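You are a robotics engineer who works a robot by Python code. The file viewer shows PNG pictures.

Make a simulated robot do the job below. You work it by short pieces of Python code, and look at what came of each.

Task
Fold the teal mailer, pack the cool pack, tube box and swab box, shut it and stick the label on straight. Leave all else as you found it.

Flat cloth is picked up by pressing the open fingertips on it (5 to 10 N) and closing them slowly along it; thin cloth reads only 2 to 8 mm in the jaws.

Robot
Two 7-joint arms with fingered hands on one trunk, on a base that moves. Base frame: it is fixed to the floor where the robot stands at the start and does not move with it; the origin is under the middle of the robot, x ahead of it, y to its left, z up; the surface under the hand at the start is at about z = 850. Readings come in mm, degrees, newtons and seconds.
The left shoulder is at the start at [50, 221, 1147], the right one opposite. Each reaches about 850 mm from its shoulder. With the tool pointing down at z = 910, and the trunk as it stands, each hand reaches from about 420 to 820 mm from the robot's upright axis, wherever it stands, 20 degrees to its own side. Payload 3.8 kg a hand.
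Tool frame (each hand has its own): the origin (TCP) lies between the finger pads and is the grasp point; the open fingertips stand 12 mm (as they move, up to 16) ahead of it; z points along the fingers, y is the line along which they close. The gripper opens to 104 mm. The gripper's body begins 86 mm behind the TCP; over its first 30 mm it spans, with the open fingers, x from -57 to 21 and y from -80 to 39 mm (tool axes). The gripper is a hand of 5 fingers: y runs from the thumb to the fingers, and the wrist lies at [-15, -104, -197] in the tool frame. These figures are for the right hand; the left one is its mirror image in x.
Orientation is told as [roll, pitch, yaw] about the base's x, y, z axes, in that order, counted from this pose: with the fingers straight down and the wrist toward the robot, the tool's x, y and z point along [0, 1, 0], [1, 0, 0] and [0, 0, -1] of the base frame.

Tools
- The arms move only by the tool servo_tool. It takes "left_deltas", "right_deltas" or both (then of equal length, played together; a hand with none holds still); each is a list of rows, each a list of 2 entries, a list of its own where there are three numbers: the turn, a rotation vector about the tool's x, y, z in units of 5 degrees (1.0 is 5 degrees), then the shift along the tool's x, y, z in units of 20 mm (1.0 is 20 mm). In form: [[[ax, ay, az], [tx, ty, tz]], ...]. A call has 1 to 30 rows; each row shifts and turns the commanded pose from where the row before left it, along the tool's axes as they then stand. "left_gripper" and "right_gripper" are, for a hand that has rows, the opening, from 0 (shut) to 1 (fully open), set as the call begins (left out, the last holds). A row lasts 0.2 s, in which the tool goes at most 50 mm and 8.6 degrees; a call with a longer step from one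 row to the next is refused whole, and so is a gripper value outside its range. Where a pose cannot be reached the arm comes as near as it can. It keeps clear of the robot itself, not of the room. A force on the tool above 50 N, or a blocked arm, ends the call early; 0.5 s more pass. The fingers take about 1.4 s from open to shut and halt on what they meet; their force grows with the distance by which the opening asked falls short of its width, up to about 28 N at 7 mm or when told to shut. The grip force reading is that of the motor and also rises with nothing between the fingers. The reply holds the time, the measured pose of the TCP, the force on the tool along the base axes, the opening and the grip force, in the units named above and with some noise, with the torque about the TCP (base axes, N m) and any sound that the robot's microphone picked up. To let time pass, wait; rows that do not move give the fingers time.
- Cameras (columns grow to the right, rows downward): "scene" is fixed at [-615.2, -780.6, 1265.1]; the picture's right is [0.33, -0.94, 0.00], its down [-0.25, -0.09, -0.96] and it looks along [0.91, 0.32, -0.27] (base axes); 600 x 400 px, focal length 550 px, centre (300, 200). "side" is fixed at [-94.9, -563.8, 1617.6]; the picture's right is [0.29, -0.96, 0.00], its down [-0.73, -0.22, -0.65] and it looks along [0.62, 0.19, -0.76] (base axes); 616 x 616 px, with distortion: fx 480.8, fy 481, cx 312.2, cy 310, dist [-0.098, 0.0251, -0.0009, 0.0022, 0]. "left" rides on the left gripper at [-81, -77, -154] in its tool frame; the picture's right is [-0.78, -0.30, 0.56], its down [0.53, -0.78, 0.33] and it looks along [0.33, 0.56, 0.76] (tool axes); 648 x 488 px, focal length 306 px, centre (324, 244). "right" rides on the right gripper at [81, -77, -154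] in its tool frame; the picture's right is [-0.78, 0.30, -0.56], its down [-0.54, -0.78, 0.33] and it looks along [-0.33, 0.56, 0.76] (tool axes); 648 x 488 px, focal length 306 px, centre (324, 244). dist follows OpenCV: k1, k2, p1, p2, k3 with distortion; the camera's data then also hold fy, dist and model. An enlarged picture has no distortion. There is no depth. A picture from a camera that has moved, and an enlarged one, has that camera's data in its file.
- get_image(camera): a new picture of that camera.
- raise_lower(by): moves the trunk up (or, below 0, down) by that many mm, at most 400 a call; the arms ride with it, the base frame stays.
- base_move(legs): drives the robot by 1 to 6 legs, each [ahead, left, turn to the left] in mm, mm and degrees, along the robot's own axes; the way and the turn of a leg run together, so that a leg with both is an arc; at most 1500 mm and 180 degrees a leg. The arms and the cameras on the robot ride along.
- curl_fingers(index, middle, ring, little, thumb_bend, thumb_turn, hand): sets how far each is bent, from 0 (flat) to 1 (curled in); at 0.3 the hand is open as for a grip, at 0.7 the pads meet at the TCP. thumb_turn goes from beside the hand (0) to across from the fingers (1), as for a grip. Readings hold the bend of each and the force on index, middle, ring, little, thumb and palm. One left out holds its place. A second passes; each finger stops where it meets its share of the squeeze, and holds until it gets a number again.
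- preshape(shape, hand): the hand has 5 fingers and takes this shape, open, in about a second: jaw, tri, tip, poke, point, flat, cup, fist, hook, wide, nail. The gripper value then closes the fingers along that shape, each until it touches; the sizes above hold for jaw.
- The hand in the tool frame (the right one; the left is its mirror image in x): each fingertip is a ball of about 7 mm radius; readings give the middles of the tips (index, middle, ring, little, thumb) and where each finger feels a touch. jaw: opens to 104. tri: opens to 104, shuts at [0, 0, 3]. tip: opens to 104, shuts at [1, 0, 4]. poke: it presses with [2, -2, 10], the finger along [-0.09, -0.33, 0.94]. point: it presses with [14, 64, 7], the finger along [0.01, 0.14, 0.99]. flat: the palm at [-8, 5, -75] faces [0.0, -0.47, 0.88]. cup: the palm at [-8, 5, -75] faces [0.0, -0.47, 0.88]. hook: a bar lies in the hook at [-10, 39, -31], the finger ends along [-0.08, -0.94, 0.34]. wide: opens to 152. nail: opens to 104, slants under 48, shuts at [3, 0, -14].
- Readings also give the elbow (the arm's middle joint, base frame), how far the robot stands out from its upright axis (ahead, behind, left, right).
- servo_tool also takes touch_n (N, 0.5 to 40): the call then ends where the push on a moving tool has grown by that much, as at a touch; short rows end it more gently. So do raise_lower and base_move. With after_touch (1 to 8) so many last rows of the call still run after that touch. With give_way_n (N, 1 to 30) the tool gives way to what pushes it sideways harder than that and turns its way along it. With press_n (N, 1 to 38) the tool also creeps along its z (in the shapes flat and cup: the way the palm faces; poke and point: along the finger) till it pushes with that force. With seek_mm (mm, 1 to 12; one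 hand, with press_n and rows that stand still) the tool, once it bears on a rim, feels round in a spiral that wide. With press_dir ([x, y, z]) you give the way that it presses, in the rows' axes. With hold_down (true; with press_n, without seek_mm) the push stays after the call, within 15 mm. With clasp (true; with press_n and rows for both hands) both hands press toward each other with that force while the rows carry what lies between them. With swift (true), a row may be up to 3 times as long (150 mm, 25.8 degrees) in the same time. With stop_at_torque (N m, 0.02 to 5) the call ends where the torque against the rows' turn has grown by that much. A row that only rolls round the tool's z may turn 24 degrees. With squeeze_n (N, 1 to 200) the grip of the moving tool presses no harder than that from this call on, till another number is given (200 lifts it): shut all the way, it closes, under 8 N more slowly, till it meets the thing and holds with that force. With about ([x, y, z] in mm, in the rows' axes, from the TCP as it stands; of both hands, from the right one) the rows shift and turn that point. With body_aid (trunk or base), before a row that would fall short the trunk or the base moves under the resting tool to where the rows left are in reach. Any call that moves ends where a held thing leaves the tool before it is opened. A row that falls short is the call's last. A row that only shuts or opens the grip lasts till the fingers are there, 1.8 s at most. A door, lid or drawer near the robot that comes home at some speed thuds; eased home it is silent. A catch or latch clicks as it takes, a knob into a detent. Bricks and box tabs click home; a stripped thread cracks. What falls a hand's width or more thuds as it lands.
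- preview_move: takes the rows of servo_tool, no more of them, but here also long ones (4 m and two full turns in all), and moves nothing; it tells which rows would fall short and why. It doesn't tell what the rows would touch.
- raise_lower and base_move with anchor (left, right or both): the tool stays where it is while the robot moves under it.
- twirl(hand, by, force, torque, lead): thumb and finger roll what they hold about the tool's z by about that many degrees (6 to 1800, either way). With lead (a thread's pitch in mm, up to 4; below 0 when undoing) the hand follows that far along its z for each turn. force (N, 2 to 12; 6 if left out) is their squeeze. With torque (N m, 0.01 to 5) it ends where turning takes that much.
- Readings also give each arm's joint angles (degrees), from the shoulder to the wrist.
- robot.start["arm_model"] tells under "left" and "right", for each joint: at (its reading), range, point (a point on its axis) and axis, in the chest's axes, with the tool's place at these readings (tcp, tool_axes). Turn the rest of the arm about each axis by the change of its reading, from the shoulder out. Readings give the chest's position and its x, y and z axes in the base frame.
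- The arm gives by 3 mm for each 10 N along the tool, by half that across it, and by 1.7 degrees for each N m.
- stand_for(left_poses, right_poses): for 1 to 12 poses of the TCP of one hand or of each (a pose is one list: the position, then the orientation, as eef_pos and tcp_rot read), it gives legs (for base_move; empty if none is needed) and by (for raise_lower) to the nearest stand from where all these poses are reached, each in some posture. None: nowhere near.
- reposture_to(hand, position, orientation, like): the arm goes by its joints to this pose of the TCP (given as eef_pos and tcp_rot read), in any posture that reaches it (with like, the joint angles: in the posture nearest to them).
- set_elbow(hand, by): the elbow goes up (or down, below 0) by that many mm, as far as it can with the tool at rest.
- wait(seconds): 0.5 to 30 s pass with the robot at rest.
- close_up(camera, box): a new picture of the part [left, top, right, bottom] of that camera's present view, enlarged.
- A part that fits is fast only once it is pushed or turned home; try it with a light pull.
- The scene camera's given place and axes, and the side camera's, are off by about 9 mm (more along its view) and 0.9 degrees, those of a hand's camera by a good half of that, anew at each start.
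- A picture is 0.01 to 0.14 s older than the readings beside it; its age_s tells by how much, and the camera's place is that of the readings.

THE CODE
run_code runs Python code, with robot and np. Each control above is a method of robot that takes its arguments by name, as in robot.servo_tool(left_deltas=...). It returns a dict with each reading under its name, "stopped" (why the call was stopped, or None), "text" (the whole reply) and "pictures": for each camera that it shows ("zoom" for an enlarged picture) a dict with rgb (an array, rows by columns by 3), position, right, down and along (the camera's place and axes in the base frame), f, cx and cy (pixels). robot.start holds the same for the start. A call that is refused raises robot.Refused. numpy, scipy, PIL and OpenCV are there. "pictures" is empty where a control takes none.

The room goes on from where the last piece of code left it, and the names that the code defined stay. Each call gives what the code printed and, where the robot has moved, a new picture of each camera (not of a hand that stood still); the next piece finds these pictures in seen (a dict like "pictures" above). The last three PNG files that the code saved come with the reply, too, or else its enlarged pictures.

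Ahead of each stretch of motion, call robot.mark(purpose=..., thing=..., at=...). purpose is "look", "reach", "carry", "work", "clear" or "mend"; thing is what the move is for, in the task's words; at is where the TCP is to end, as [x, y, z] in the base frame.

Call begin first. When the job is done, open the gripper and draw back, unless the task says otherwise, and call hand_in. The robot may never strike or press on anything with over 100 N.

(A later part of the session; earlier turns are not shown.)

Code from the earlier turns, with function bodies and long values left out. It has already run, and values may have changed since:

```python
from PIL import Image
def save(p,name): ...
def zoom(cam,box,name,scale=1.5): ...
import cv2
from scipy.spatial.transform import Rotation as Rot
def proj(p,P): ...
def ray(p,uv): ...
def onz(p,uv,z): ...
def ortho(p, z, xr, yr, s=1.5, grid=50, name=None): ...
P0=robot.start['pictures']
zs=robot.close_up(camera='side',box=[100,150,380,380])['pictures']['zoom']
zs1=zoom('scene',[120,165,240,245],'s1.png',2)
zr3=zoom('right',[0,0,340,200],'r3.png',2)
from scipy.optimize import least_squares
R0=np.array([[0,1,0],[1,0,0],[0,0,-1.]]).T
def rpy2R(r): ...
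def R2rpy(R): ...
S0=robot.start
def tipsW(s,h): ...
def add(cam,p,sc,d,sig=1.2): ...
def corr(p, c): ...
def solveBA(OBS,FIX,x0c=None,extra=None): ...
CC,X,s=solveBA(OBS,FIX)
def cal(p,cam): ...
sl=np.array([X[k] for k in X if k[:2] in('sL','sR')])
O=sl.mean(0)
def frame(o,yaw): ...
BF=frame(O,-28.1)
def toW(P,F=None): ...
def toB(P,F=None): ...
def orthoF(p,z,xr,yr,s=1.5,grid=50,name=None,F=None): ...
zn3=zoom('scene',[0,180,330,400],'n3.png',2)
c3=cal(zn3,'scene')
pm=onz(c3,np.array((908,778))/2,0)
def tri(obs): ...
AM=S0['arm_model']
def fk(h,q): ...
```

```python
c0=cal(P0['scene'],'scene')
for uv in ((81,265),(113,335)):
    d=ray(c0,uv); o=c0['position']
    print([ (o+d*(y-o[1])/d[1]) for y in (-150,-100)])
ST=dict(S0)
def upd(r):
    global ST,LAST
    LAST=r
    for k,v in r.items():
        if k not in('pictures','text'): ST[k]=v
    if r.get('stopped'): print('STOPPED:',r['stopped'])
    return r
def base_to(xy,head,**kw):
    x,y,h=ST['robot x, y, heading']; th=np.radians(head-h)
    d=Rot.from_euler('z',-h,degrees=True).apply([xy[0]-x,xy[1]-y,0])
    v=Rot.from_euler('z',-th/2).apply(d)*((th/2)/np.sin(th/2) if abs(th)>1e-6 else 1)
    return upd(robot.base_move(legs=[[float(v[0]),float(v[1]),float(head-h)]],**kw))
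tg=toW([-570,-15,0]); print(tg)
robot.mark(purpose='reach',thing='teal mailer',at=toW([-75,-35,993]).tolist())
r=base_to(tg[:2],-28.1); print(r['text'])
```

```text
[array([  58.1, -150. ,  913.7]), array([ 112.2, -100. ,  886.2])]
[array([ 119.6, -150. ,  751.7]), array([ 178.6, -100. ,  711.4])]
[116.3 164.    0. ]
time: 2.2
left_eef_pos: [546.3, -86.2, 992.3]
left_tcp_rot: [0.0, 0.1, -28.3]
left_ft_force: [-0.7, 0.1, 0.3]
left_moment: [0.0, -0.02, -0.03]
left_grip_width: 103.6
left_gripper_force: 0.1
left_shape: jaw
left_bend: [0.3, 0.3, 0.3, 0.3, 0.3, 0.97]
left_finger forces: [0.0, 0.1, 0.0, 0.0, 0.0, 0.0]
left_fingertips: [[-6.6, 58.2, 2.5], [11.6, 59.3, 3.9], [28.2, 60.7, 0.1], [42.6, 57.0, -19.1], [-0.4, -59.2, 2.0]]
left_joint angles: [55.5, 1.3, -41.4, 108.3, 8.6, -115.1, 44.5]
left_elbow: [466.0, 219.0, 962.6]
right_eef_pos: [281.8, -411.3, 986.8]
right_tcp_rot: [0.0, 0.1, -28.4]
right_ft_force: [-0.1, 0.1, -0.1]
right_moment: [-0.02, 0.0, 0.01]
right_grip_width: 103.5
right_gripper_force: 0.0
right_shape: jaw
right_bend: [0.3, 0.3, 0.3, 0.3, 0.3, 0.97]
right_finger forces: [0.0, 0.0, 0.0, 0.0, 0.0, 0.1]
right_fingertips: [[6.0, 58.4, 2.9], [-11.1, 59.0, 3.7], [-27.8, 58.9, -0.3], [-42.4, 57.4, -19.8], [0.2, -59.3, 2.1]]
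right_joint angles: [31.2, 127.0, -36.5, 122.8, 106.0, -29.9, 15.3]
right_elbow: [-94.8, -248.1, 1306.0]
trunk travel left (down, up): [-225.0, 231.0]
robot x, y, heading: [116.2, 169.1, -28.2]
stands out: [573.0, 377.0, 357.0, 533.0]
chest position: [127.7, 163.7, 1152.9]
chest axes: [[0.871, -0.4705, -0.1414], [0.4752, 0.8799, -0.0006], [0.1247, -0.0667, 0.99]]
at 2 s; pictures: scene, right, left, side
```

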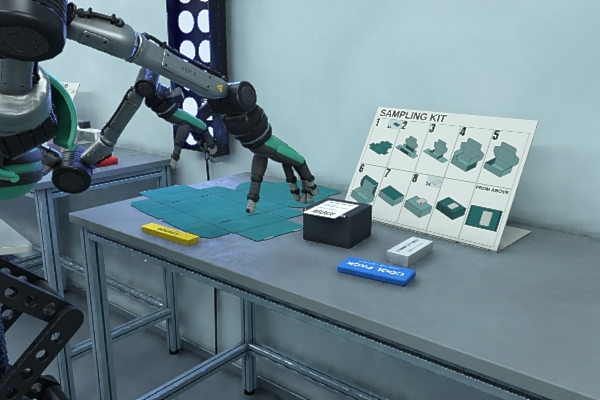

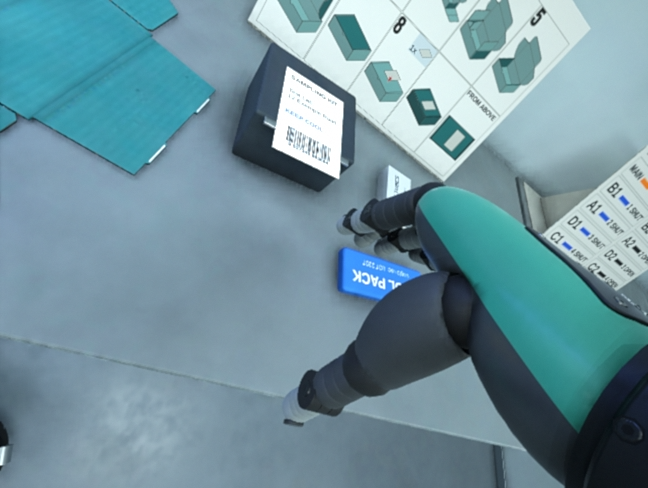

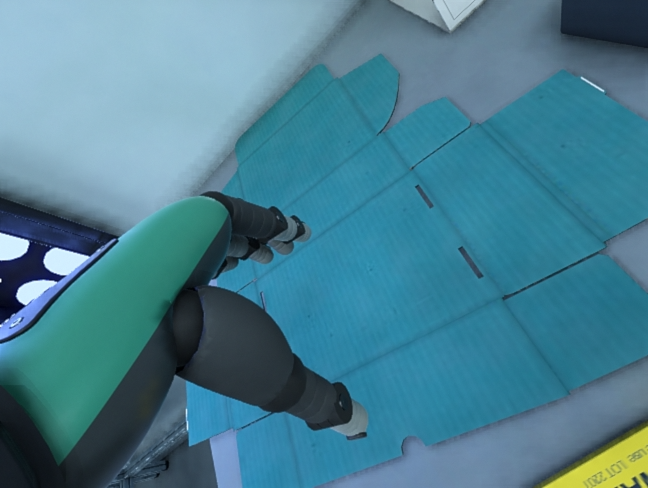

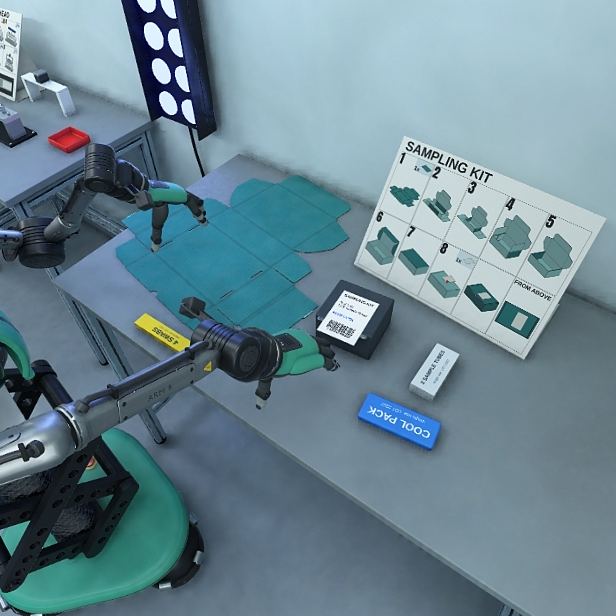

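```python
ze1=zoom('side',[345,330,475,460],'e1.png',1.6)
ze2=zoom('scene',[325,225,445,305],'e2.png',2)
ze3=zoom('side',[305,270,405,370],'e3.png',1.6)
ze4=robot.close_up(camera='right',box=[220,30,420,200])['pictures']['zoom']
```

```text
at 2 s; pictures: e1.png, e2.png, e3.png
```

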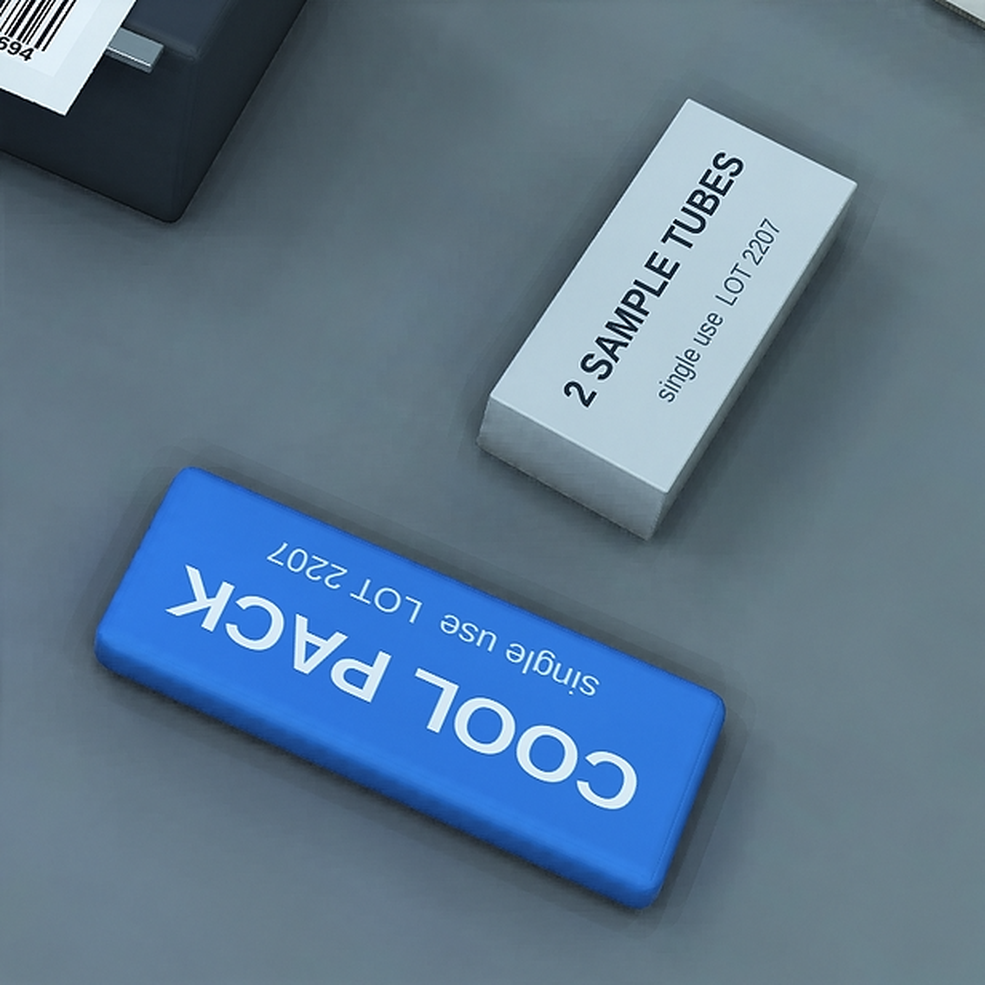

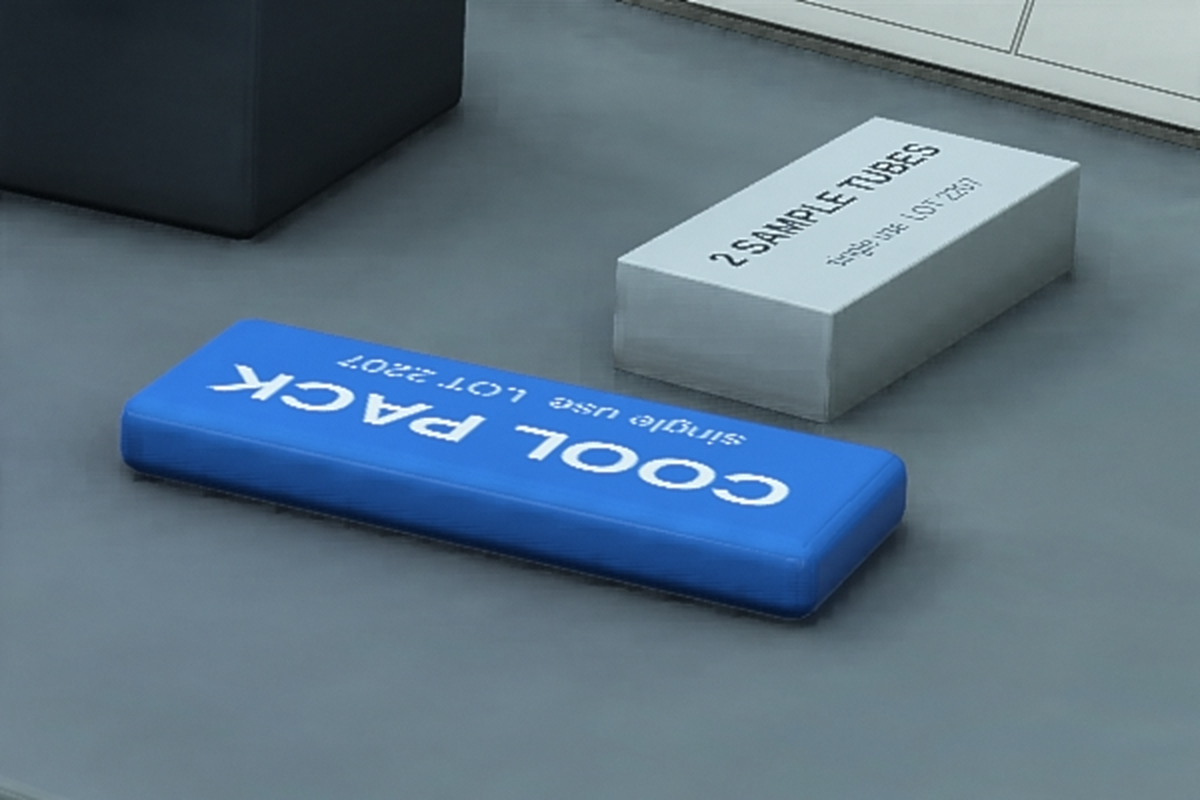

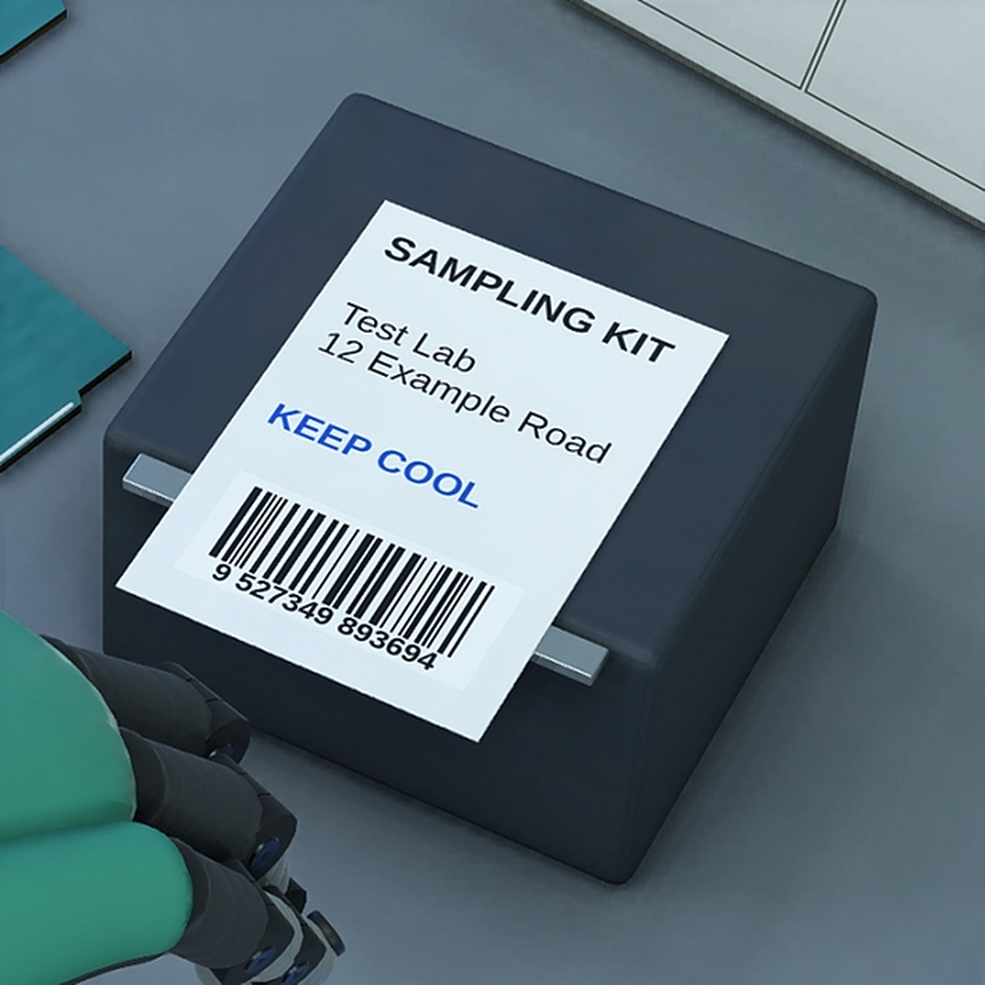

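```python
a=cal(ze1,'side'); b=cal(ze2,'scene')
A=lambda *x: np.array(x,float)
tube=[]
for u1,u2 in (((688,98),(876,117)),((857,184),(1080,164)),((667,493),(832,315)),((489,398),(617,261))):
    P,e=tri([(a,A(*u1)/1.6),(b,A(*u2)/2)]); tube.append(toB(P)); print('tube',toB(P),np.round(e,1))
P,e=tri([(a,A(650,540)/1.6),(b,A(828,421)/2)]); print('tube bottom',toB(P),e)
P,e=tri([(a,A(166,610)/1.6),(b,A(205,386)/2)]); print('K',toB(P),e)
for u in ((184,463),(728,697),(655,893),(90,640)): print('cool',toB(onz(a,A(*u)/1.6,868)))
c=cal(ze3,'side')
for u in ((385,199),(730,335),(480,742),(115,586)): print('label',toB(onz(c,A(*u)/1.6,927)))
for u in ((352,90),(882,291),(655,664),(100,436),(123,479),(597,674)): print('disp',toB(onz(c,A(*u)/1.6,926)))
s1=cal(zs1,'scene')
for u in ((214,611),(322,579),(790,714),(682,753)): print('swab',toB(onz(s1,A(*u)/2,866)))
# card corners
cs=cal(P0['side'],'side'); cn=cal(P0['scene'],'scene')
for u1,u2 in (((403,136),(378,106)),((606,218),(537,121))): print('card',toB(tri([(cs,A(*u1)),(cn,A(*u2))])[0]))
print(toB(onz(cs,A(353,263),852)),toB(onz(cs,A(524,358),852)))

def chest(s=None):
    s=s or ST; C=np.array(s['chest axes']).T; U,_,Vt=np.linalg.svd(C); return np.array(s['chest position']),U@Vt
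def Rb(yaw=0,pitch=0,roll=0):
    # tool orientation in the blank frame: yaw about z; pitch>0 swings the fingers' direction away from the wrist; roll about the horizontal wrist-finger line
    return Rot.from_euler('ZYX',[yaw,-pitch,roll],degrees=True).as_matrix()@R0
def pose(h): return toB(ST[h+'_eef_pos']), BF[:3,:3].T@rpy2R(ST[h+'_tcp_rot'])
def tips(h): return toB(tipsW(ST,h))
def ik(h,pB,RB,q0,ch=None,w=0.02,elb=None):
    cp,C=ch or chest(); pt=C.T@(toW(pB)-cp); Rt=C.T@BF[:3,:3]@RB
    lo,hi=np.array(AM[h]['range']).T
    def f(q):
        p,R,pts,_=fk(h,q)
        r=np.r_[p-pt,np.degrees(Rot.from_matrix(R.T@Rt).as_rotvec())*3,w*(q-q0)]
        if elb is not None: r=np.r_[r,0.05*((C@pts[3]+cp)[2]-elb)]
        return r
    s=least_squares(f,np.clip(q0,lo+1e-3,hi-1e-3),bounds=(lo,hi),xtol=1e-4,ftol=1e-4)
    pts=fk(h,s.x)[2]
    return s.x,np.linalg.norm(s.fun[:6]),toB(pts@C.T+cp)
print(pose('left'),pose('right'),toB(ST['chest position']))
```

```text
tube [ 155.1 -532.1  874.9] [0.4 0.4]
tube [ 162.6 -579.1  875. ] [0.2 0.2]
tube [  53.1 -597.7  874.5] [0. 0.]
tube [  44.4 -551.1  874.8] [0.4 0.4]
tube bottom [  53.3 -597.8  852.3] [0.6140011088460388, 0.6079802621280085]
K [ -52.6 -530.3  867.6] [0.49204918122959485, 0.48665567281815136]
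cool [ -18.9 -507.5  868. ]
cool [  22.1 -638.3  868. ]
cool [ -29.6 -654.5  868. ]
cool [ -71.3 -523.   868. ]
label [  93.9 -338.3  927. ]
label [ 114.5 -411.7  927. ]
label [   4.7 -443.1  927. ]
label [ -16.3 -369.7  927. ]
disp [ 112.8 -311.9  926. ]
disp [ 145.6 -425.2  926. ]
disp [  41.8 -453.9  926. ]
disp [   8.9 -341.   926. ]
disp [   4.2 -351.8  926. ]
disp [  32.4 -447.7  926. ]
swab [-234.9  -53.3  866. ]
swab [-204.4  -47.5  866. ]
swab [-174.3 -204.3  866. ]
swab [-205.5 -210.9  866. ]
card [ 364.7 -245.8 1119.3]
card [ 404.7 -660.3 1116.3]
[ 227.4 -249.   852. ] [ 263.6 -671.8  852. ]
(array([-72.8, -33.2, 992.3]), array([[ 0.,  1., -0.],
       [ 1., -0.,  0.],
       [ 0., -0., -1.]])) (array([-153. , -444.5,  986.8]), array([[ 0.,  1., -0.],
       [ 1., -0.,  0.],
       [ 0., -0., -1.]])) [-559.8   -9.9 1152.9]
at 2 s; pictures: none, as the robot has not moved
```

```python
def handview(p,h,xplane=0,name='h.png',yr=(-170,130),zr=(-260,40),s=3,st=None):
    st=st or ST; R=rpy2R(st[h+'_tcp_rot']); o=np.array(st[h+'_eef_pos'])
    ys=np.arange(yr[0],yr[1],1/s); zs_=np.arange(zr[0],zr[1],1/s); Y,Z=np.meshgrid(ys,zs_)
    W=o+np.stack([np.full(Y.size,xplane),Y.ravel(),Z.ravel()],1)@R.T
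    uv=proj(p,W).astype(np.float32)
    im=np.ascontiguousarray(cv2.remap(p['rgb'],uv[:,0].reshape(Y.shape),uv[:,1].reshape(Y.shape),cv2.INTER_CUBIC))
    im=(255*(im/255.)**0.7).astype(np.uint8)
    g=20 if s<6 else 10
    for y in range(int(np.ceil(yr[0]/g))*g,yr[1],g):
        cv2.putText(im,str(y),(int((y-yr[0])*s),12),0,0.4,(255,255,0),1)
        for z in range(int(np.ceil(zr[0]/g))*g,zr[1],g): cv2.drawMarker(im,(int((y-yr[0])*s),int((z-zr[0])*s)),(255,0,0),cv2.MARKER_CROSS,6,1)
    for z in range(int(np.ceil(zr[0]/g))*g,zr[1],g): cv2.putText(im,str(z),(2,int((z-zr[0])*s)),0,0.4,(255,255,0),1)
    for t in st[h+'_fingertips']: cv2.circle(im,(int((t[1]-yr[0])*s),int((t[2]-zr[0])*s)),2,(0,255,0),-1)
    Image.fromarray(im).save(name)
zh=cal(robot.close_up(camera='scene',box=[190,60,340,225])['pictures']['zoom'],'scene')
handview(zh,'right',0,'h1.png'); handview(zh,'right',-42,'h2.png')
zh2=zoom('scene',[235,160,335,225],'h3.png',2)
```

```text
at 2 s; pictures: h1.png, h2.png, h3.png
```

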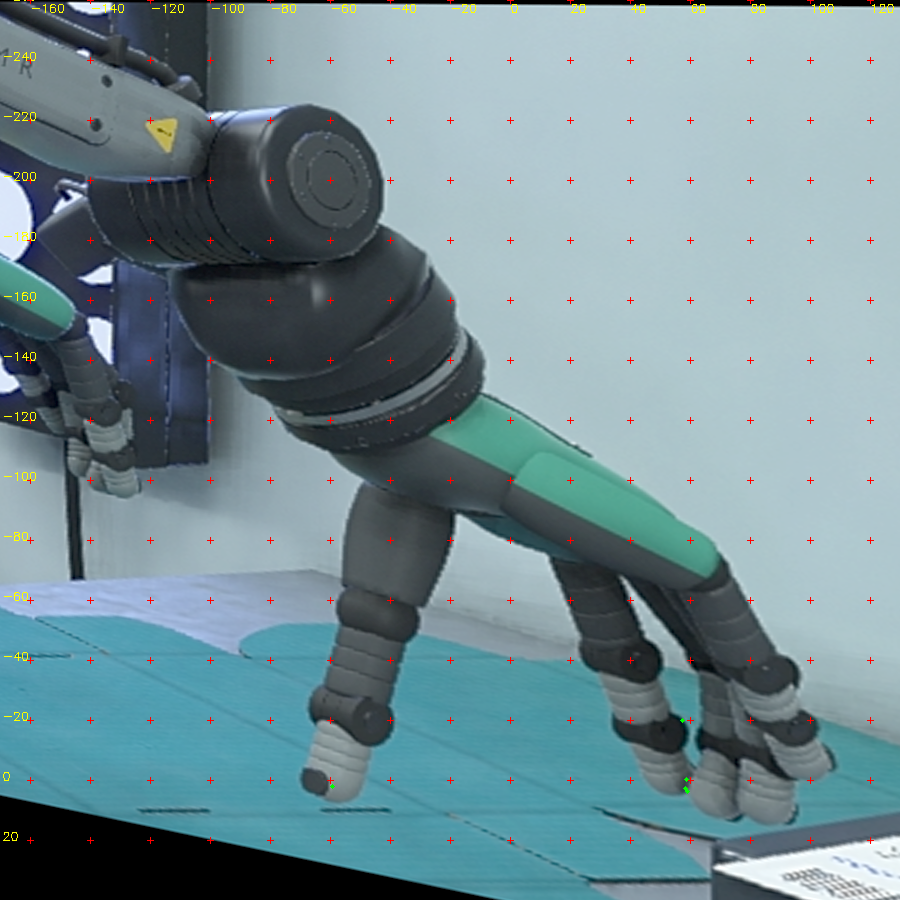

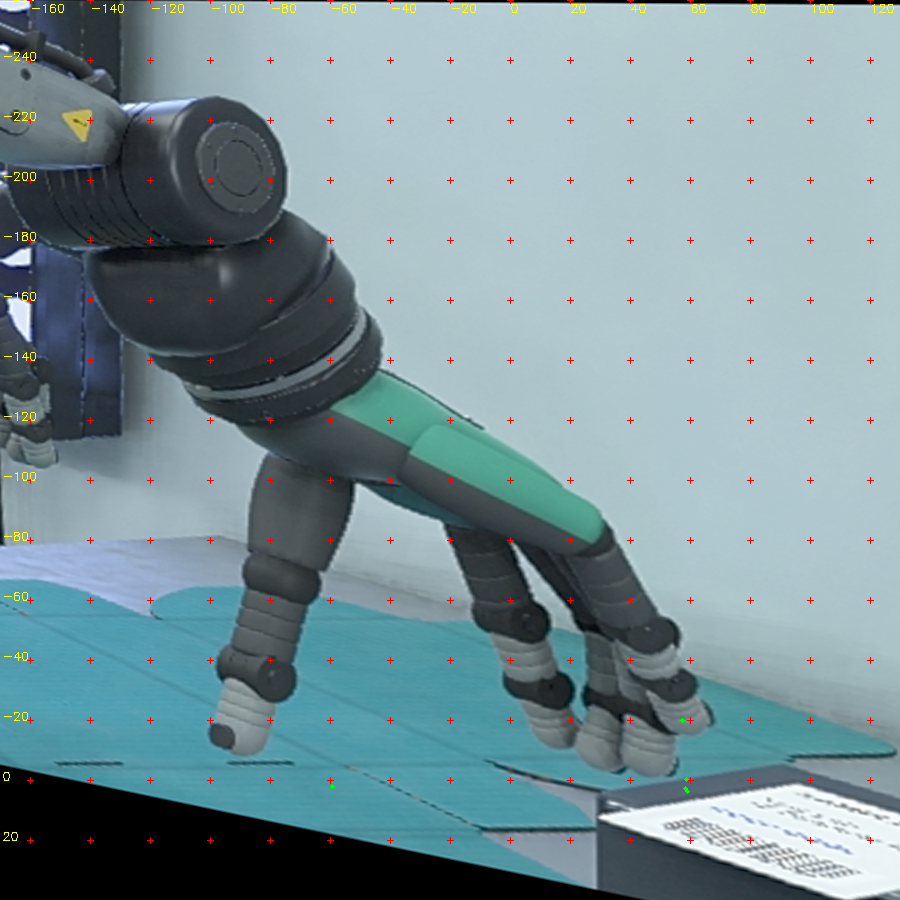

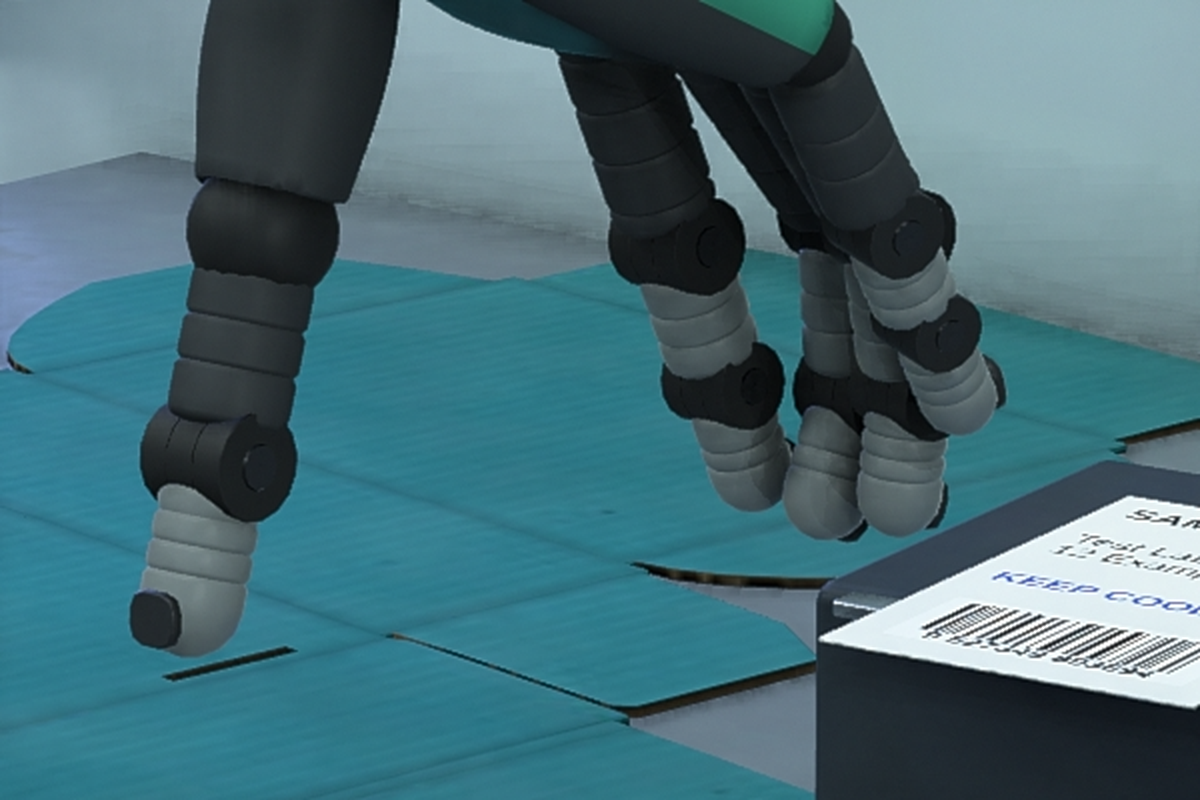

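```python
from scipy.spatial.transform import Slerp
CMD={h:pose(h) for h in('left','right')}
def ang(Ra,Rb_): return np.degrees(np.linalg.norm(Rot.from_matrix(Ra.T@Rb_).as_rotvec()))
def lerp(a,b,t):
    return (a[0]+(b[0]-a[0])*t, a[1]@Rot.from_rotvec(t*Rot.from_matrix(a[1].T@b[1]).as_rotvec()).as_matrix())
def path(start,wps,step=35,dang=7,n=None,smooth=True):
    W=[start]+[(np.array(w[0],float),w[1]) for w in wps]
    L=[max(np.linalg.norm(b[0]-a[0])/step,ang(a[1],b[1])/dang,1e-6) for a,b in zip(W,W[1:])]
    cum=np.r_[0,np.cumsum(L)]; N=n or max(1,int(np.ceil(cum[-1]-1e-6)))
    def at(s):
        s=min(max(s,0),cum[-1]); i=min(np.searchsorted(cum,s,'right')-1,len(L)-1); return lerp(W[i],W[i+1],(s-cum[i])/L[i])
    return [at(cum[-1]*k/N) for k in range(1,N+1)]
def rows(start,poses):
    out=[]; p,R=start
    for q,Q in poses:
        out.append([(np.degrees(Rot.from_matrix(R.T@Q).as_rotvec())/5).tolist(),(R.T@(q-p)/20).tolist()]); p,R=q,Q
    return out
def brief(hs=('left','right')):
    for h in hs:
        p,R=pose(h); e=Rot.from_matrix(R@R0.T).as_euler('ZYX',degrees=True)*[1,-1,1]
        print(h,'p',p,'ypr',e,'err',p-CMD[h][0],round(ang(R,CMD[h][1]),1),'F',np.array(ST[h+'_ft_force'])@BF[:3,:3],'w',ST[h+'_grip_width'],'ff',ST[h+'_finger forces'])
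        print('   q',ST[h+'_joint angles'],'elbow',toB(ST[h+'_elbow']))
    for l in LAST['text'].split('\n'):
        k=l.split(':')[0]
        if not(k.startswith(('left_','right_')) or k in('time','trunk travel left (down, up)','robot x, y, heading','stands out','chest position','chest axes')) or 'touch' in k or 'mean' in k: print('  >',l)
def prev(left=None,right=None):
    kw={}
    if left: kw['left_deltas']=rows(CMD['left'],left)
    if right: kw['right_deltas']=rows(CMD['right'],right)
    return robot.preview_move(**kw)['text']
def play(left=None,right=None,show=True,**kw):
    PS={h:list(v) for h,v in(('left',left),('right',right)) if v}
    n=max(len(v) for v in PS.values())
    for h in PS: PS[h]+= [PS[h][-1]]*(n-len(PS[h]))
    for i in range(0,n,30):
        a={h+'_deltas':rows(CMD[h],v[i:i+30]) for h,v in PS.items()}
        r=upd(robot.servo_tool(**a,**kw))
        for h,v in PS.items():
            CMD[h]=v[i:i+30][-1] if not(r.get('stopped') or 'press_n' in kw or 'give_way_n' in kw) else pose(h)
        if r.get('stopped'): break
    if show: brief(tuple(PS))
    return r
def mark(purpose,thing,pB): robot.mark(purpose=purpose,thing=thing,at=toW(pB).tolist())
def track(h,poses,q=None,elb=None,every=1):
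    q=np.array(ST[h+'_joint angles']) if q is None else q
    for i,(p,R) in enumerate(poses):
        q,e,pts=ik(h,p,R,q,elb=elb)
        if i%every==0 or i==len(poses)-1: print(i,p,'q',np.round(q),'e',round(e,1),'elbow',np.round(pts[3]))
    return q
pr=path(CMD['right'],[((-60,-200,990),Rb(35)),((0,-55,885),Rb(60))])
pl=path(CMD['left'],[((-165,70,905),Rb(-15,15))],n=len(pr))
print(prev(pl,pr))
track('left',pl,every=3); track('right',pr,every=3);
```

```text
left hand would fall short: row 13 (row 13: joint 4 at its end (1 is at the shoulder); short by 13.0 mm and 2.0 degrees; the last pose is in reach with the trunk moved by 50.0 mm; with body_aid the robot looks for a place from which the rows are in reach)
left fingertips at the last pose, as now bent (base frame): [[550.0, 6.0, 918.0], [562.0, 17.0, 917.0], [574.0, 30.0, 921.0], [578.0, 46.0, 938.0], [471.0, 87.0, 888.0]]
right fingertips at the last pose, as now bent (base frame): [[646.0, -103.0, 883.0], [656.0, -117.0, 882.0], [665.0, -132.0, 886.0], [671.0, -146.0, 905.0], [550.0, -170.0, 884.0]]
0 [-79.9 -25.2 985.6] q [  53.    3.  -42.  112.    9. -114.   44.] e 0.0 elbow [-296.  208.  957.]
3 [-101.2   -1.4  965.4] q [  46.   11.  -42.  122.    9. -110.   43.] e 0.0 elbow [-323.  245.  932.]
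6 [-122.5   22.4  945.3] q [  38.   19.  -41.  131.    9. -104.   42.] e 0.0 elbow [-357.  286.  914.]
9 [-143.7   46.2  925.1] q [ 30.  28. -39. 139.   8. -95.  41.] e 0.0 elbow [-400.  330.  907.]
12 [-165.   70.  905.] q [ 21.  38. -37. 144.   9. -85.  41.] e 6.9 elbow [-440.  376.  918.]
0 [-140.7 -412.2  987.2] q [ 27. 124. -30. 124. 104. -31.  16.] e 0.0 elbow [-548. -480. 1300.]
3 [-103.8 -315.   988.5] q [  5. 121.  -3. 123. 103. -33.  17.] e 0.0 elbow [-485. -483. 1293.]
6 [ -66.8 -217.9  989.8] q [-20. 130.  22. 116. 113. -29.   8.] e 0.0 elbow [-407. -448. 1308.]
9 [ -33.  -134.8  942.8] q [-42. 140.  38. 105. 120. -25.  -5.] e 0.0 elbow [-327. -406. 1281.]
12 [ -0. -55. 885.] q [-66. 147.  57.  89. 117. -30. -20.] e 7.1 elbow [-269. -370. 1203.]
at 2 s; pictures: scene, side
```

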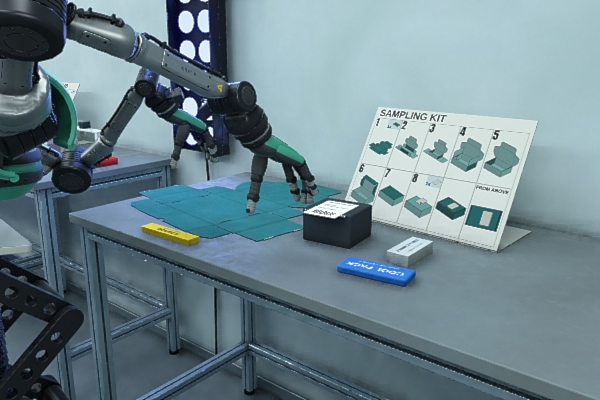

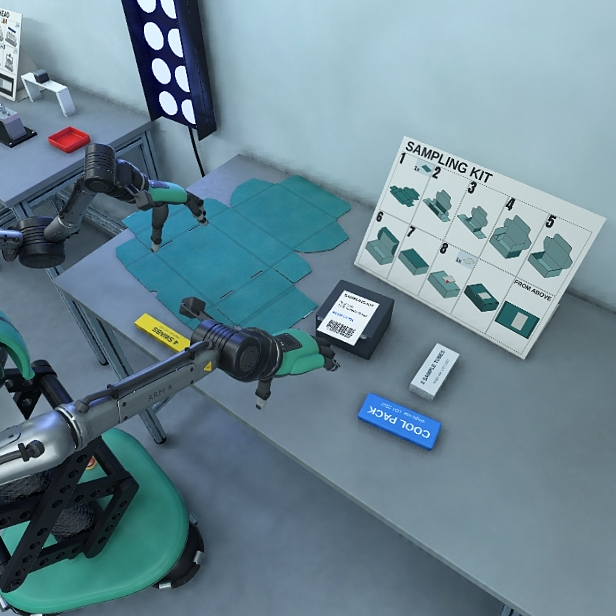

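```python
def fkB(h,q,ch=None):
    cp,C=ch or chest(); p,R,pts,_=fk(h,q); return toB(C@p+cp),BF[:3,:3].T@C@R,toB(pts@C.T+cp)
def family(h,p,R,n=40,seed=0,ch=None):
    rng=np.random.default_rng(seed); lo,hi=np.array(AM[h]['range']).T; out=[]
    for k in range(n):
        q,e,pts=ik(h,np.array(p,float),R,rng.uniform(lo,hi),w=0.002,ch=ch)
        if e<1: out.append((q,pts[3],np.min(np.minimum(q-lo,hi-q))))
    out.sort(key=lambda o:(o[0][1]>90,o[0][5]>0,o[1][2]))
    for q,e,m in out: print(np.round(q),'elbow',np.round(e),'margin',round(m))
    return out
print('right'); fr=family('right',(0,-60,960),Rb(60),30)
print('left'); fl=family('left',(-149,50,870),Rb(-10,15),30)
```

```text
right
[  53.   -1.  -11.   88.   36. -102.  -33.] elbow [-296. -221.  961.] margin 13
[ 64.  22. -38.  88.  64. -85. -18.] elbow [-281. -327. 1010.] margin 30
[ 64.  23. -38.  88.  64. -85. -18.] elbow [-281. -328. 1011.] margin 30
[ 76.  32. -58.  88.  78. -72. -13.] elbow [-276. -368. 1064.] margin 43
[  53.    1.  -13.   88. -142.  101.  149.] elbow [-294. -231.  962.] margin 14
[  52.  -16.    3.   88. -164.  108.  134.] elbow [-306. -152.  965.] margin 0
[  57.   12.  -24.   88. -129.   94.  156.] elbow [-287. -279.  978.] margin 16
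[ 138.   19. -147.   88.  -12.   28.  132.] elbow [-289. -311. 1307.] margin 0
[ 138.   19. -147.   88.  -12.   28.  132.] elbow [-289. -311. 1307.] margin 0
[-66. 144.  70.  88. 114. -44. -17.] elbow [-276. -381. 1208.] margin 0
[-62. 146.  64.  88. -61.  41. 161.] elbow [-277. -375. 1224.] margin 1
[-59. 147.  60.  88. -57.  39. 160.] elbow [-278. -371. 1233.] margin 0
[-59. 147.  59.  88. -56.  39. 159.] elbow [-279. -370. 1236.] margin 0
left
[  4.  14. -31. 138. -11. -80.  24.] elbow [-513.  267.  859.] margin 6
[  8.  19. -34. 138.  -9. -81.  30.] elbow [-496.  292.  866.] margin 6
[-14. -23. -22. 138. -22. -69. -13.] elbow [-593.   87.  892.] margin 0
[-14. -23. -22. 138. -22. -69. -13.] elbow [-593.   87.  892.] margin 0
[ 32.  42. -54. 138.   2. -83.  58.] elbow [-407.  387.  941.] margin 6
[ 44.  47. -65. 138.   5. -82.  67.] elbow [-379.  405.  978.] margin 6
[ 129.   26. -142.  138.   23.  -66.  129.] elbow [-276.  322. 1268.] margin 5
[  -3.    0.  -26.  138.  164.   77. -170.] elbow [-551.  200.  856.] margin 0
[  94.   48. -111.  138. -164.   77.  -83.] elbow [-304.  409. 1121.] margin 0
[  94.   48. -111.  138. -164.   77.  -83.] elbow [-304.  409. 1121.] margin 0
[  94.   48. -111.  138. -164.   77.  -83.] elbow [-304.  409. 1121.] margin 0
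[  94.   48. -111.  138. -164.   77.  -83.] elbow [-304.  409. 1121.] margin 0
[  94.   48. -111.  138. -164.   77.  -83.] elbow [-304.  409. 1121.] margin 0
[ 135.   18. -147.  138. -157.   62.  -42.] elbow [-279.  286. 1298.] margin 0
[-65. 141.  50. 138.  20. -72. 113.] elbow [-282.  377. 1197.] margin 1
[-65. 141.  50. 138.  20. -72. 113.] elbow [-282.  376. 1199.] margin 1
[-59. 146.  45. 138.  21. -69. 119.] elbow [-278.  358. 1226.] margin 1
[-59. 146.  44. 138.  21. -69. 119.] elbow [-278.  357. 1227.] margin 1
[-58. 147.  43. 138.  22. -69. 120.] elbow [-277.  353. 1233.] margin 0
[ -58.  147.   44.  138. -158.   69.  -60.] elbow [-277.  353. 1232.] margin 0
at 2 s; pictures: none, as the robot has not moved
```

```python
def jsim(h,q1,n=10):
    q0=np.array(ST[h+'_joint angles'])
    for t in np.linspace(0,1,n+1):
        p,R,pts=fkB(h,q0+(q1-q0)*t); print(round(t,1),'tcp',np.round(p),'z',np.round(R[:,2],1),'wrist',np.round(pts[5]),'elbow',np.round(pts[3]))
for tgt,Rt in (((-60,-230,1000),Rb(40)),((-20,-120,980),Rb(55))):
    q1,e,pts=ik('right',np.array(tgt,float),Rt,np.array([76,45,-65,100,78,-65,0.]),elb=1120,w=0.005); print(q1,e,pts[3]); jsim('right',q1)
```

```text
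[ 79.9  68.1 -60.7 110.8  87.7 -66.8   0.5] 0.00024775852044158647 [-392.1 -492.9 1120. ]
0.0 tcp [-153. -444.  989.] z [ 0.  0. -1.] wrist [-258. -458. 1186.] elbow [-564. -475. 1306.]
0.1 tcp [-149. -437.  982.] z [ 0.  0. -1.] wrist [-253. -462. 1178.] elbow [-566. -490. 1278.]
0.2 tcp [-142. -425.  976.] z [ 0.   0.1 -1. ] wrist [-245. -462. 1171.] elbow [-562. -503. 1250.]
0.3 tcp [-133. -410.  971.] z [-0.   0.1 -1. ] wrist [-234. -457. 1164.] elbow [-553. -513. 1222.]
0.4 tcp [-122. -391.  967.] z [-0.   0.1 -1. ] wrist [-220. -448. 1160.] elbow [-540. -520. 1196.]
0.5 tcp [-111. -369.  966.] z [-0.   0.1 -1. ] wrist [-205. -435. 1157.] elbow [-522. -523. 1173.]
0.6 tcp [ -99. -344.  967.] z [-0.   0.1 -1. ] wrist [-189. -417. 1158.] elbow [-500. -524. 1154.]
0.7 tcp [ -88. -317.  971.] z [-0.   0.1 -1. ] wrist [-172. -395. 1163.] elbow [-475. -521. 1138.]
0.8 tcp [ -77. -288.  978.] z [-0.   0.1 -1. ] wrist [-156. -370. 1171.] elbow [-448. -514. 1127.]
0.9 tcp [ -68. -259.  988.] z [-0.   0.1 -1. ] wrist [-142. -341. 1182.] elbow [-420. -505. 1121.]
1.0 tcp [ -60. -230. 1000.] z [-0.  0. -1.] wrist [-130. -309. 1197.] elbow [-392. -493. 1120.]
[ 88.4  48.2 -72.8  97.2  90.  -63.9  -8.5] 0.000273606907155897 [-308.7 -431.  1119.9]
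0.0 tcp [-153. -444.  989.] z [ 0.  0. -1.] wrist [-258. -458. 1186.] elbow [-564. -475. 1306.]
0.1 tcp [-143. -438.  978.] z [ 0.   0.1 -1. ] wrist [-250. -468. 1172.] elbow [-563. -495. 1269.]
0.2 tcp [-130. -425.  965.] z [ 0.   0.1 -1. ] wrist [-236. -471. 1157.] elbow [-554. -510. 1231.]
0.3 tcp [-113. -403.  954.] z [ 0.   0.2 -1. ] wrist [-217. -465. 1142.] elbow [-538. -520. 1196.]
0.4 tcp [ -95. -374.  946.] z [ 0.   0.2 -1. ] wrist [-194. -451. 1131.] elbow [-514. -524. 1165.]
0.5 tcp [ -77. -338.  941.] z [-0.   0.2 -1. ] wrist [-169. -428. 1124.] elbow [-484. -522. 1139.]
0.6 tcp [ -60. -298.  941.] z [-0.   0.2 -1. ] wrist [-142. -398. 1124.] elbow [-450. -514. 1120.]
0.7 tcp [ -44. -254.  946.] z [-0.   0.2 -1. ] wrist [-116. -360. 1129.] elbow [-413. -501. 1108.]
0.8 tcp [ -32. -209.  954.] z [-0.   0.2 -1. ] wrist [ -94. -316. 1140.] elbow [-376. -482. 1104.]
0.9 tcp [ -24. -164.  966.] z [-0.   0.1 -1. ] wrist [ -78. -267. 1157.] elbow [-341. -459. 1108.]
1.0 tcp [ -20. -120.  980.] z [-0.  0. -1.] wrist [ -68. -214. 1177.] elbow [-309. -431. 1120.]
at 2 s; pictures: none, as the robot has not moved
```

```python
def repost(h,p,R,like):
    r=upd(robot.reposture_to(hand=h,position=toW(p).tolist(),orientation=R2rpy(BF[:3,:3]@R).tolist(),like=[float(a) for a in like])); CMD[h]=(np.array(p,float),R); return r
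def shape(h,s):
    r=upd(robot.preshape(shape=s,hand=h)); return r
mark('reach','teal mailer',(0,-60,866))
repost('right',(-60,-230,1000),Rb(40),[80,68,-61,111,88,-67,0]); brief(['right'])
mark('reach','teal mailer front wall',(-150,50,880))
shape('left','nail'); print(ST['left_fingertips'],ST['left_bend'])
pr=path(CMD['right'],[((-10,-90,930),Rb(60)),((5,-60,885),Rb(65))],step=30)
pl=path(CMD['left'],[((-150,45,930),Rb(-8,8)),((-160,50,890),Rb(-10,10))],n=len(pr))
print(prev(pl,pr))
```

```text
right p [ -60.5 -229.4  999.7] ypr [40.  -0.   0.1] err [-0.5  0.6 -0.3] 0.1 F [ 0.1 -0.3  0.1] w 103.8 ff [0.1, 0.0, 0.1, 0.0, 0.0, 0.0]
   q [77.4, 67.5, -57.6, 111.0, 86.8, -67.9, 0.7] elbow [-389.8 -492.  1115.8]
[[-0.1, 58.4, 2.5], [9.1, -3.2, -45.8], [24.4, -7.6, -53.6], [36.3, -8.5, -55.3], [-0.4, -59.2, 2.0]] [0.31, 0.92, 0.93, 0.92, 0.33, 0.97]
every row is in reach
left fingertips at the last pose, as now bent (base frame): [[553.0, -7.0, 898.0], [504.0, 43.0, 935.0], [510.0, 59.0, 942.0], [515.0, 70.0, 947.0], [462.0, 65.0, 878.0]]
right fingertips at the last pose, as now bent (base frame): [[645.0, -107.0, 882.0], [656.0, -120.0, 881.0], [666.0, -134.0, 885.0], [674.0, -147.0, 904.0], [555.0, -182.0, 883.0]]
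at 6 s; pictures: scene, right, left, side
```

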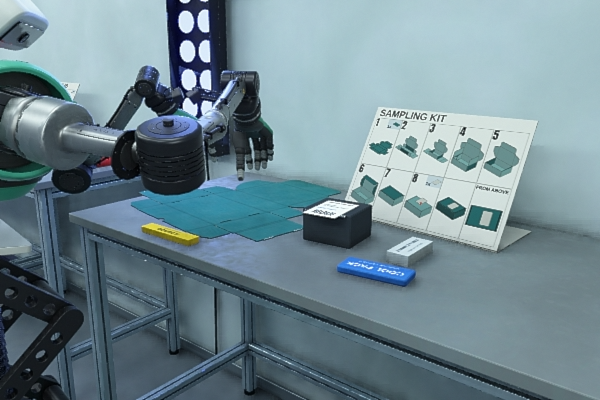

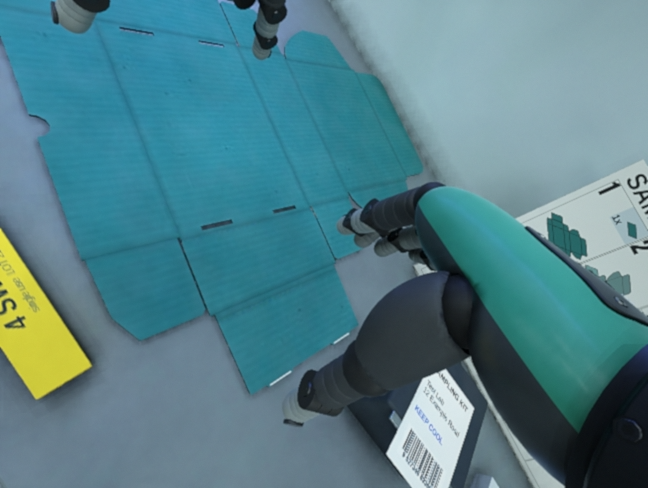

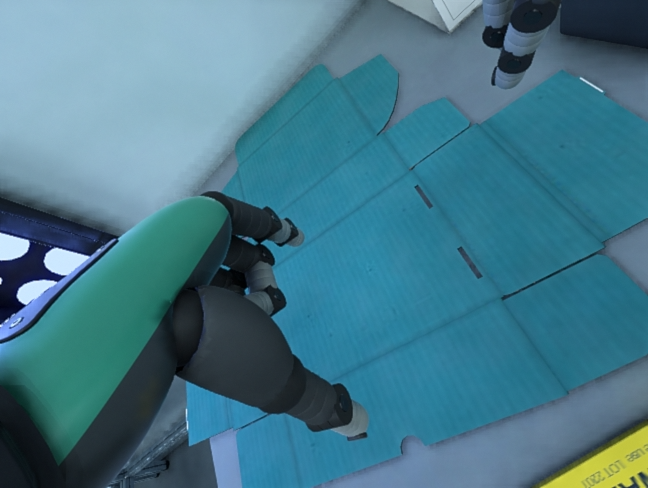

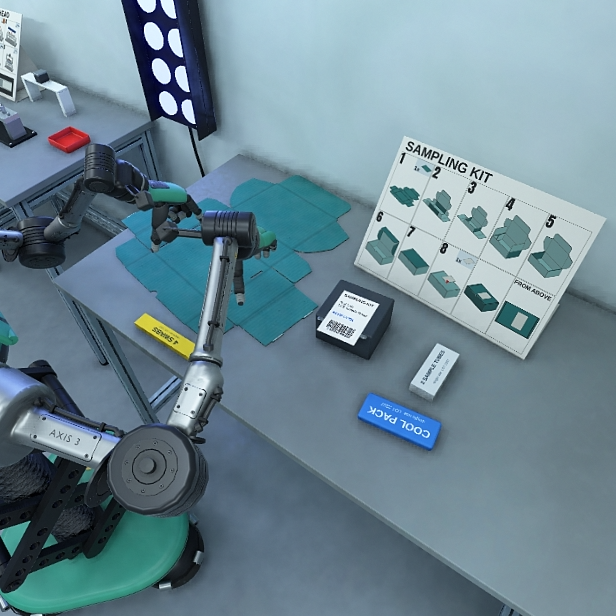

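```python
pr=path(CMD['right'],[((-10,-85,930),Rb(60)),((0,-52,878),Rb(65))],step=28)
pl=path(CMD['left'],[((-150,45,930),Rb(-8,8)),((-160,50,885),Rb(-10,10))],n=len(pr))
play(pl,pr,left_gripper=0.4)
print(ST['left_fingertips'],ST['left_bend']); print(tips('left'))
zh=cal(robot.close_up(camera='scene',box=[140,150,260,240])['pictures']['zoom'],'scene')
handview(zh,'left',0,'h1.png',yr=(-70,60),zr=(-80,30),s=7)
zn1=zoom('left',[240,220,420,420],'n1.png',1.5)
```

```text
left p [-161.1   49.8  884.4] ypr [-10.3  10.1  -0.1] err [-1.1 -0.2 -0.6] 0.3 F [-0.1  0.3  1. ] w 41.3 ff [0.1, 0.0, 0.1, 0.0, 0.0, 0.0]
   q [29.6, 36.3, -47.1, 139.8, 7.2, -90.7, 50.5] elbow [-407.6  366.2  925.3]
right p [  0.5 -53.3 876.8] ypr [65.2 -0.2  0.3] err [ 0.5 -1.3 -1.2] 0.4 F [-0.2  0.6  0.1] w 103.8 ff [0.0, 0.0, 0.1, 0.0, 0.0, 0.1]
   q [74.2, 32.9, -67.5, 83.4, 82.9, -61.6, -22.8] elbow [-281.7 -370.1 1049.8]
  > left joints allow a turn about the tool's z of: [250.0, -60.0]
  > right joints allow a turn about the tool's z of: [180.0, -70.0]
[[-1.9, 27.9, -14.1], [9.1, -4.5, -47.3], [25.0, -6.7, -54.7], [37.8, -8.5, -61.8], [-0.8, -29.3, -14.1]] [0.64, 0.93, 0.95, 0.96, 0.42, 1.0]
[[-136.9   43.5  903.2]
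 [-172.    61.1  930.2]
 [-172.6   77.4  937. ]
 [-173.2   90.5  943.7]
 [-192.1   54.6  893.1]]
at 10 s; pictures: scene, right, left, side, h1.png, n1.png
```

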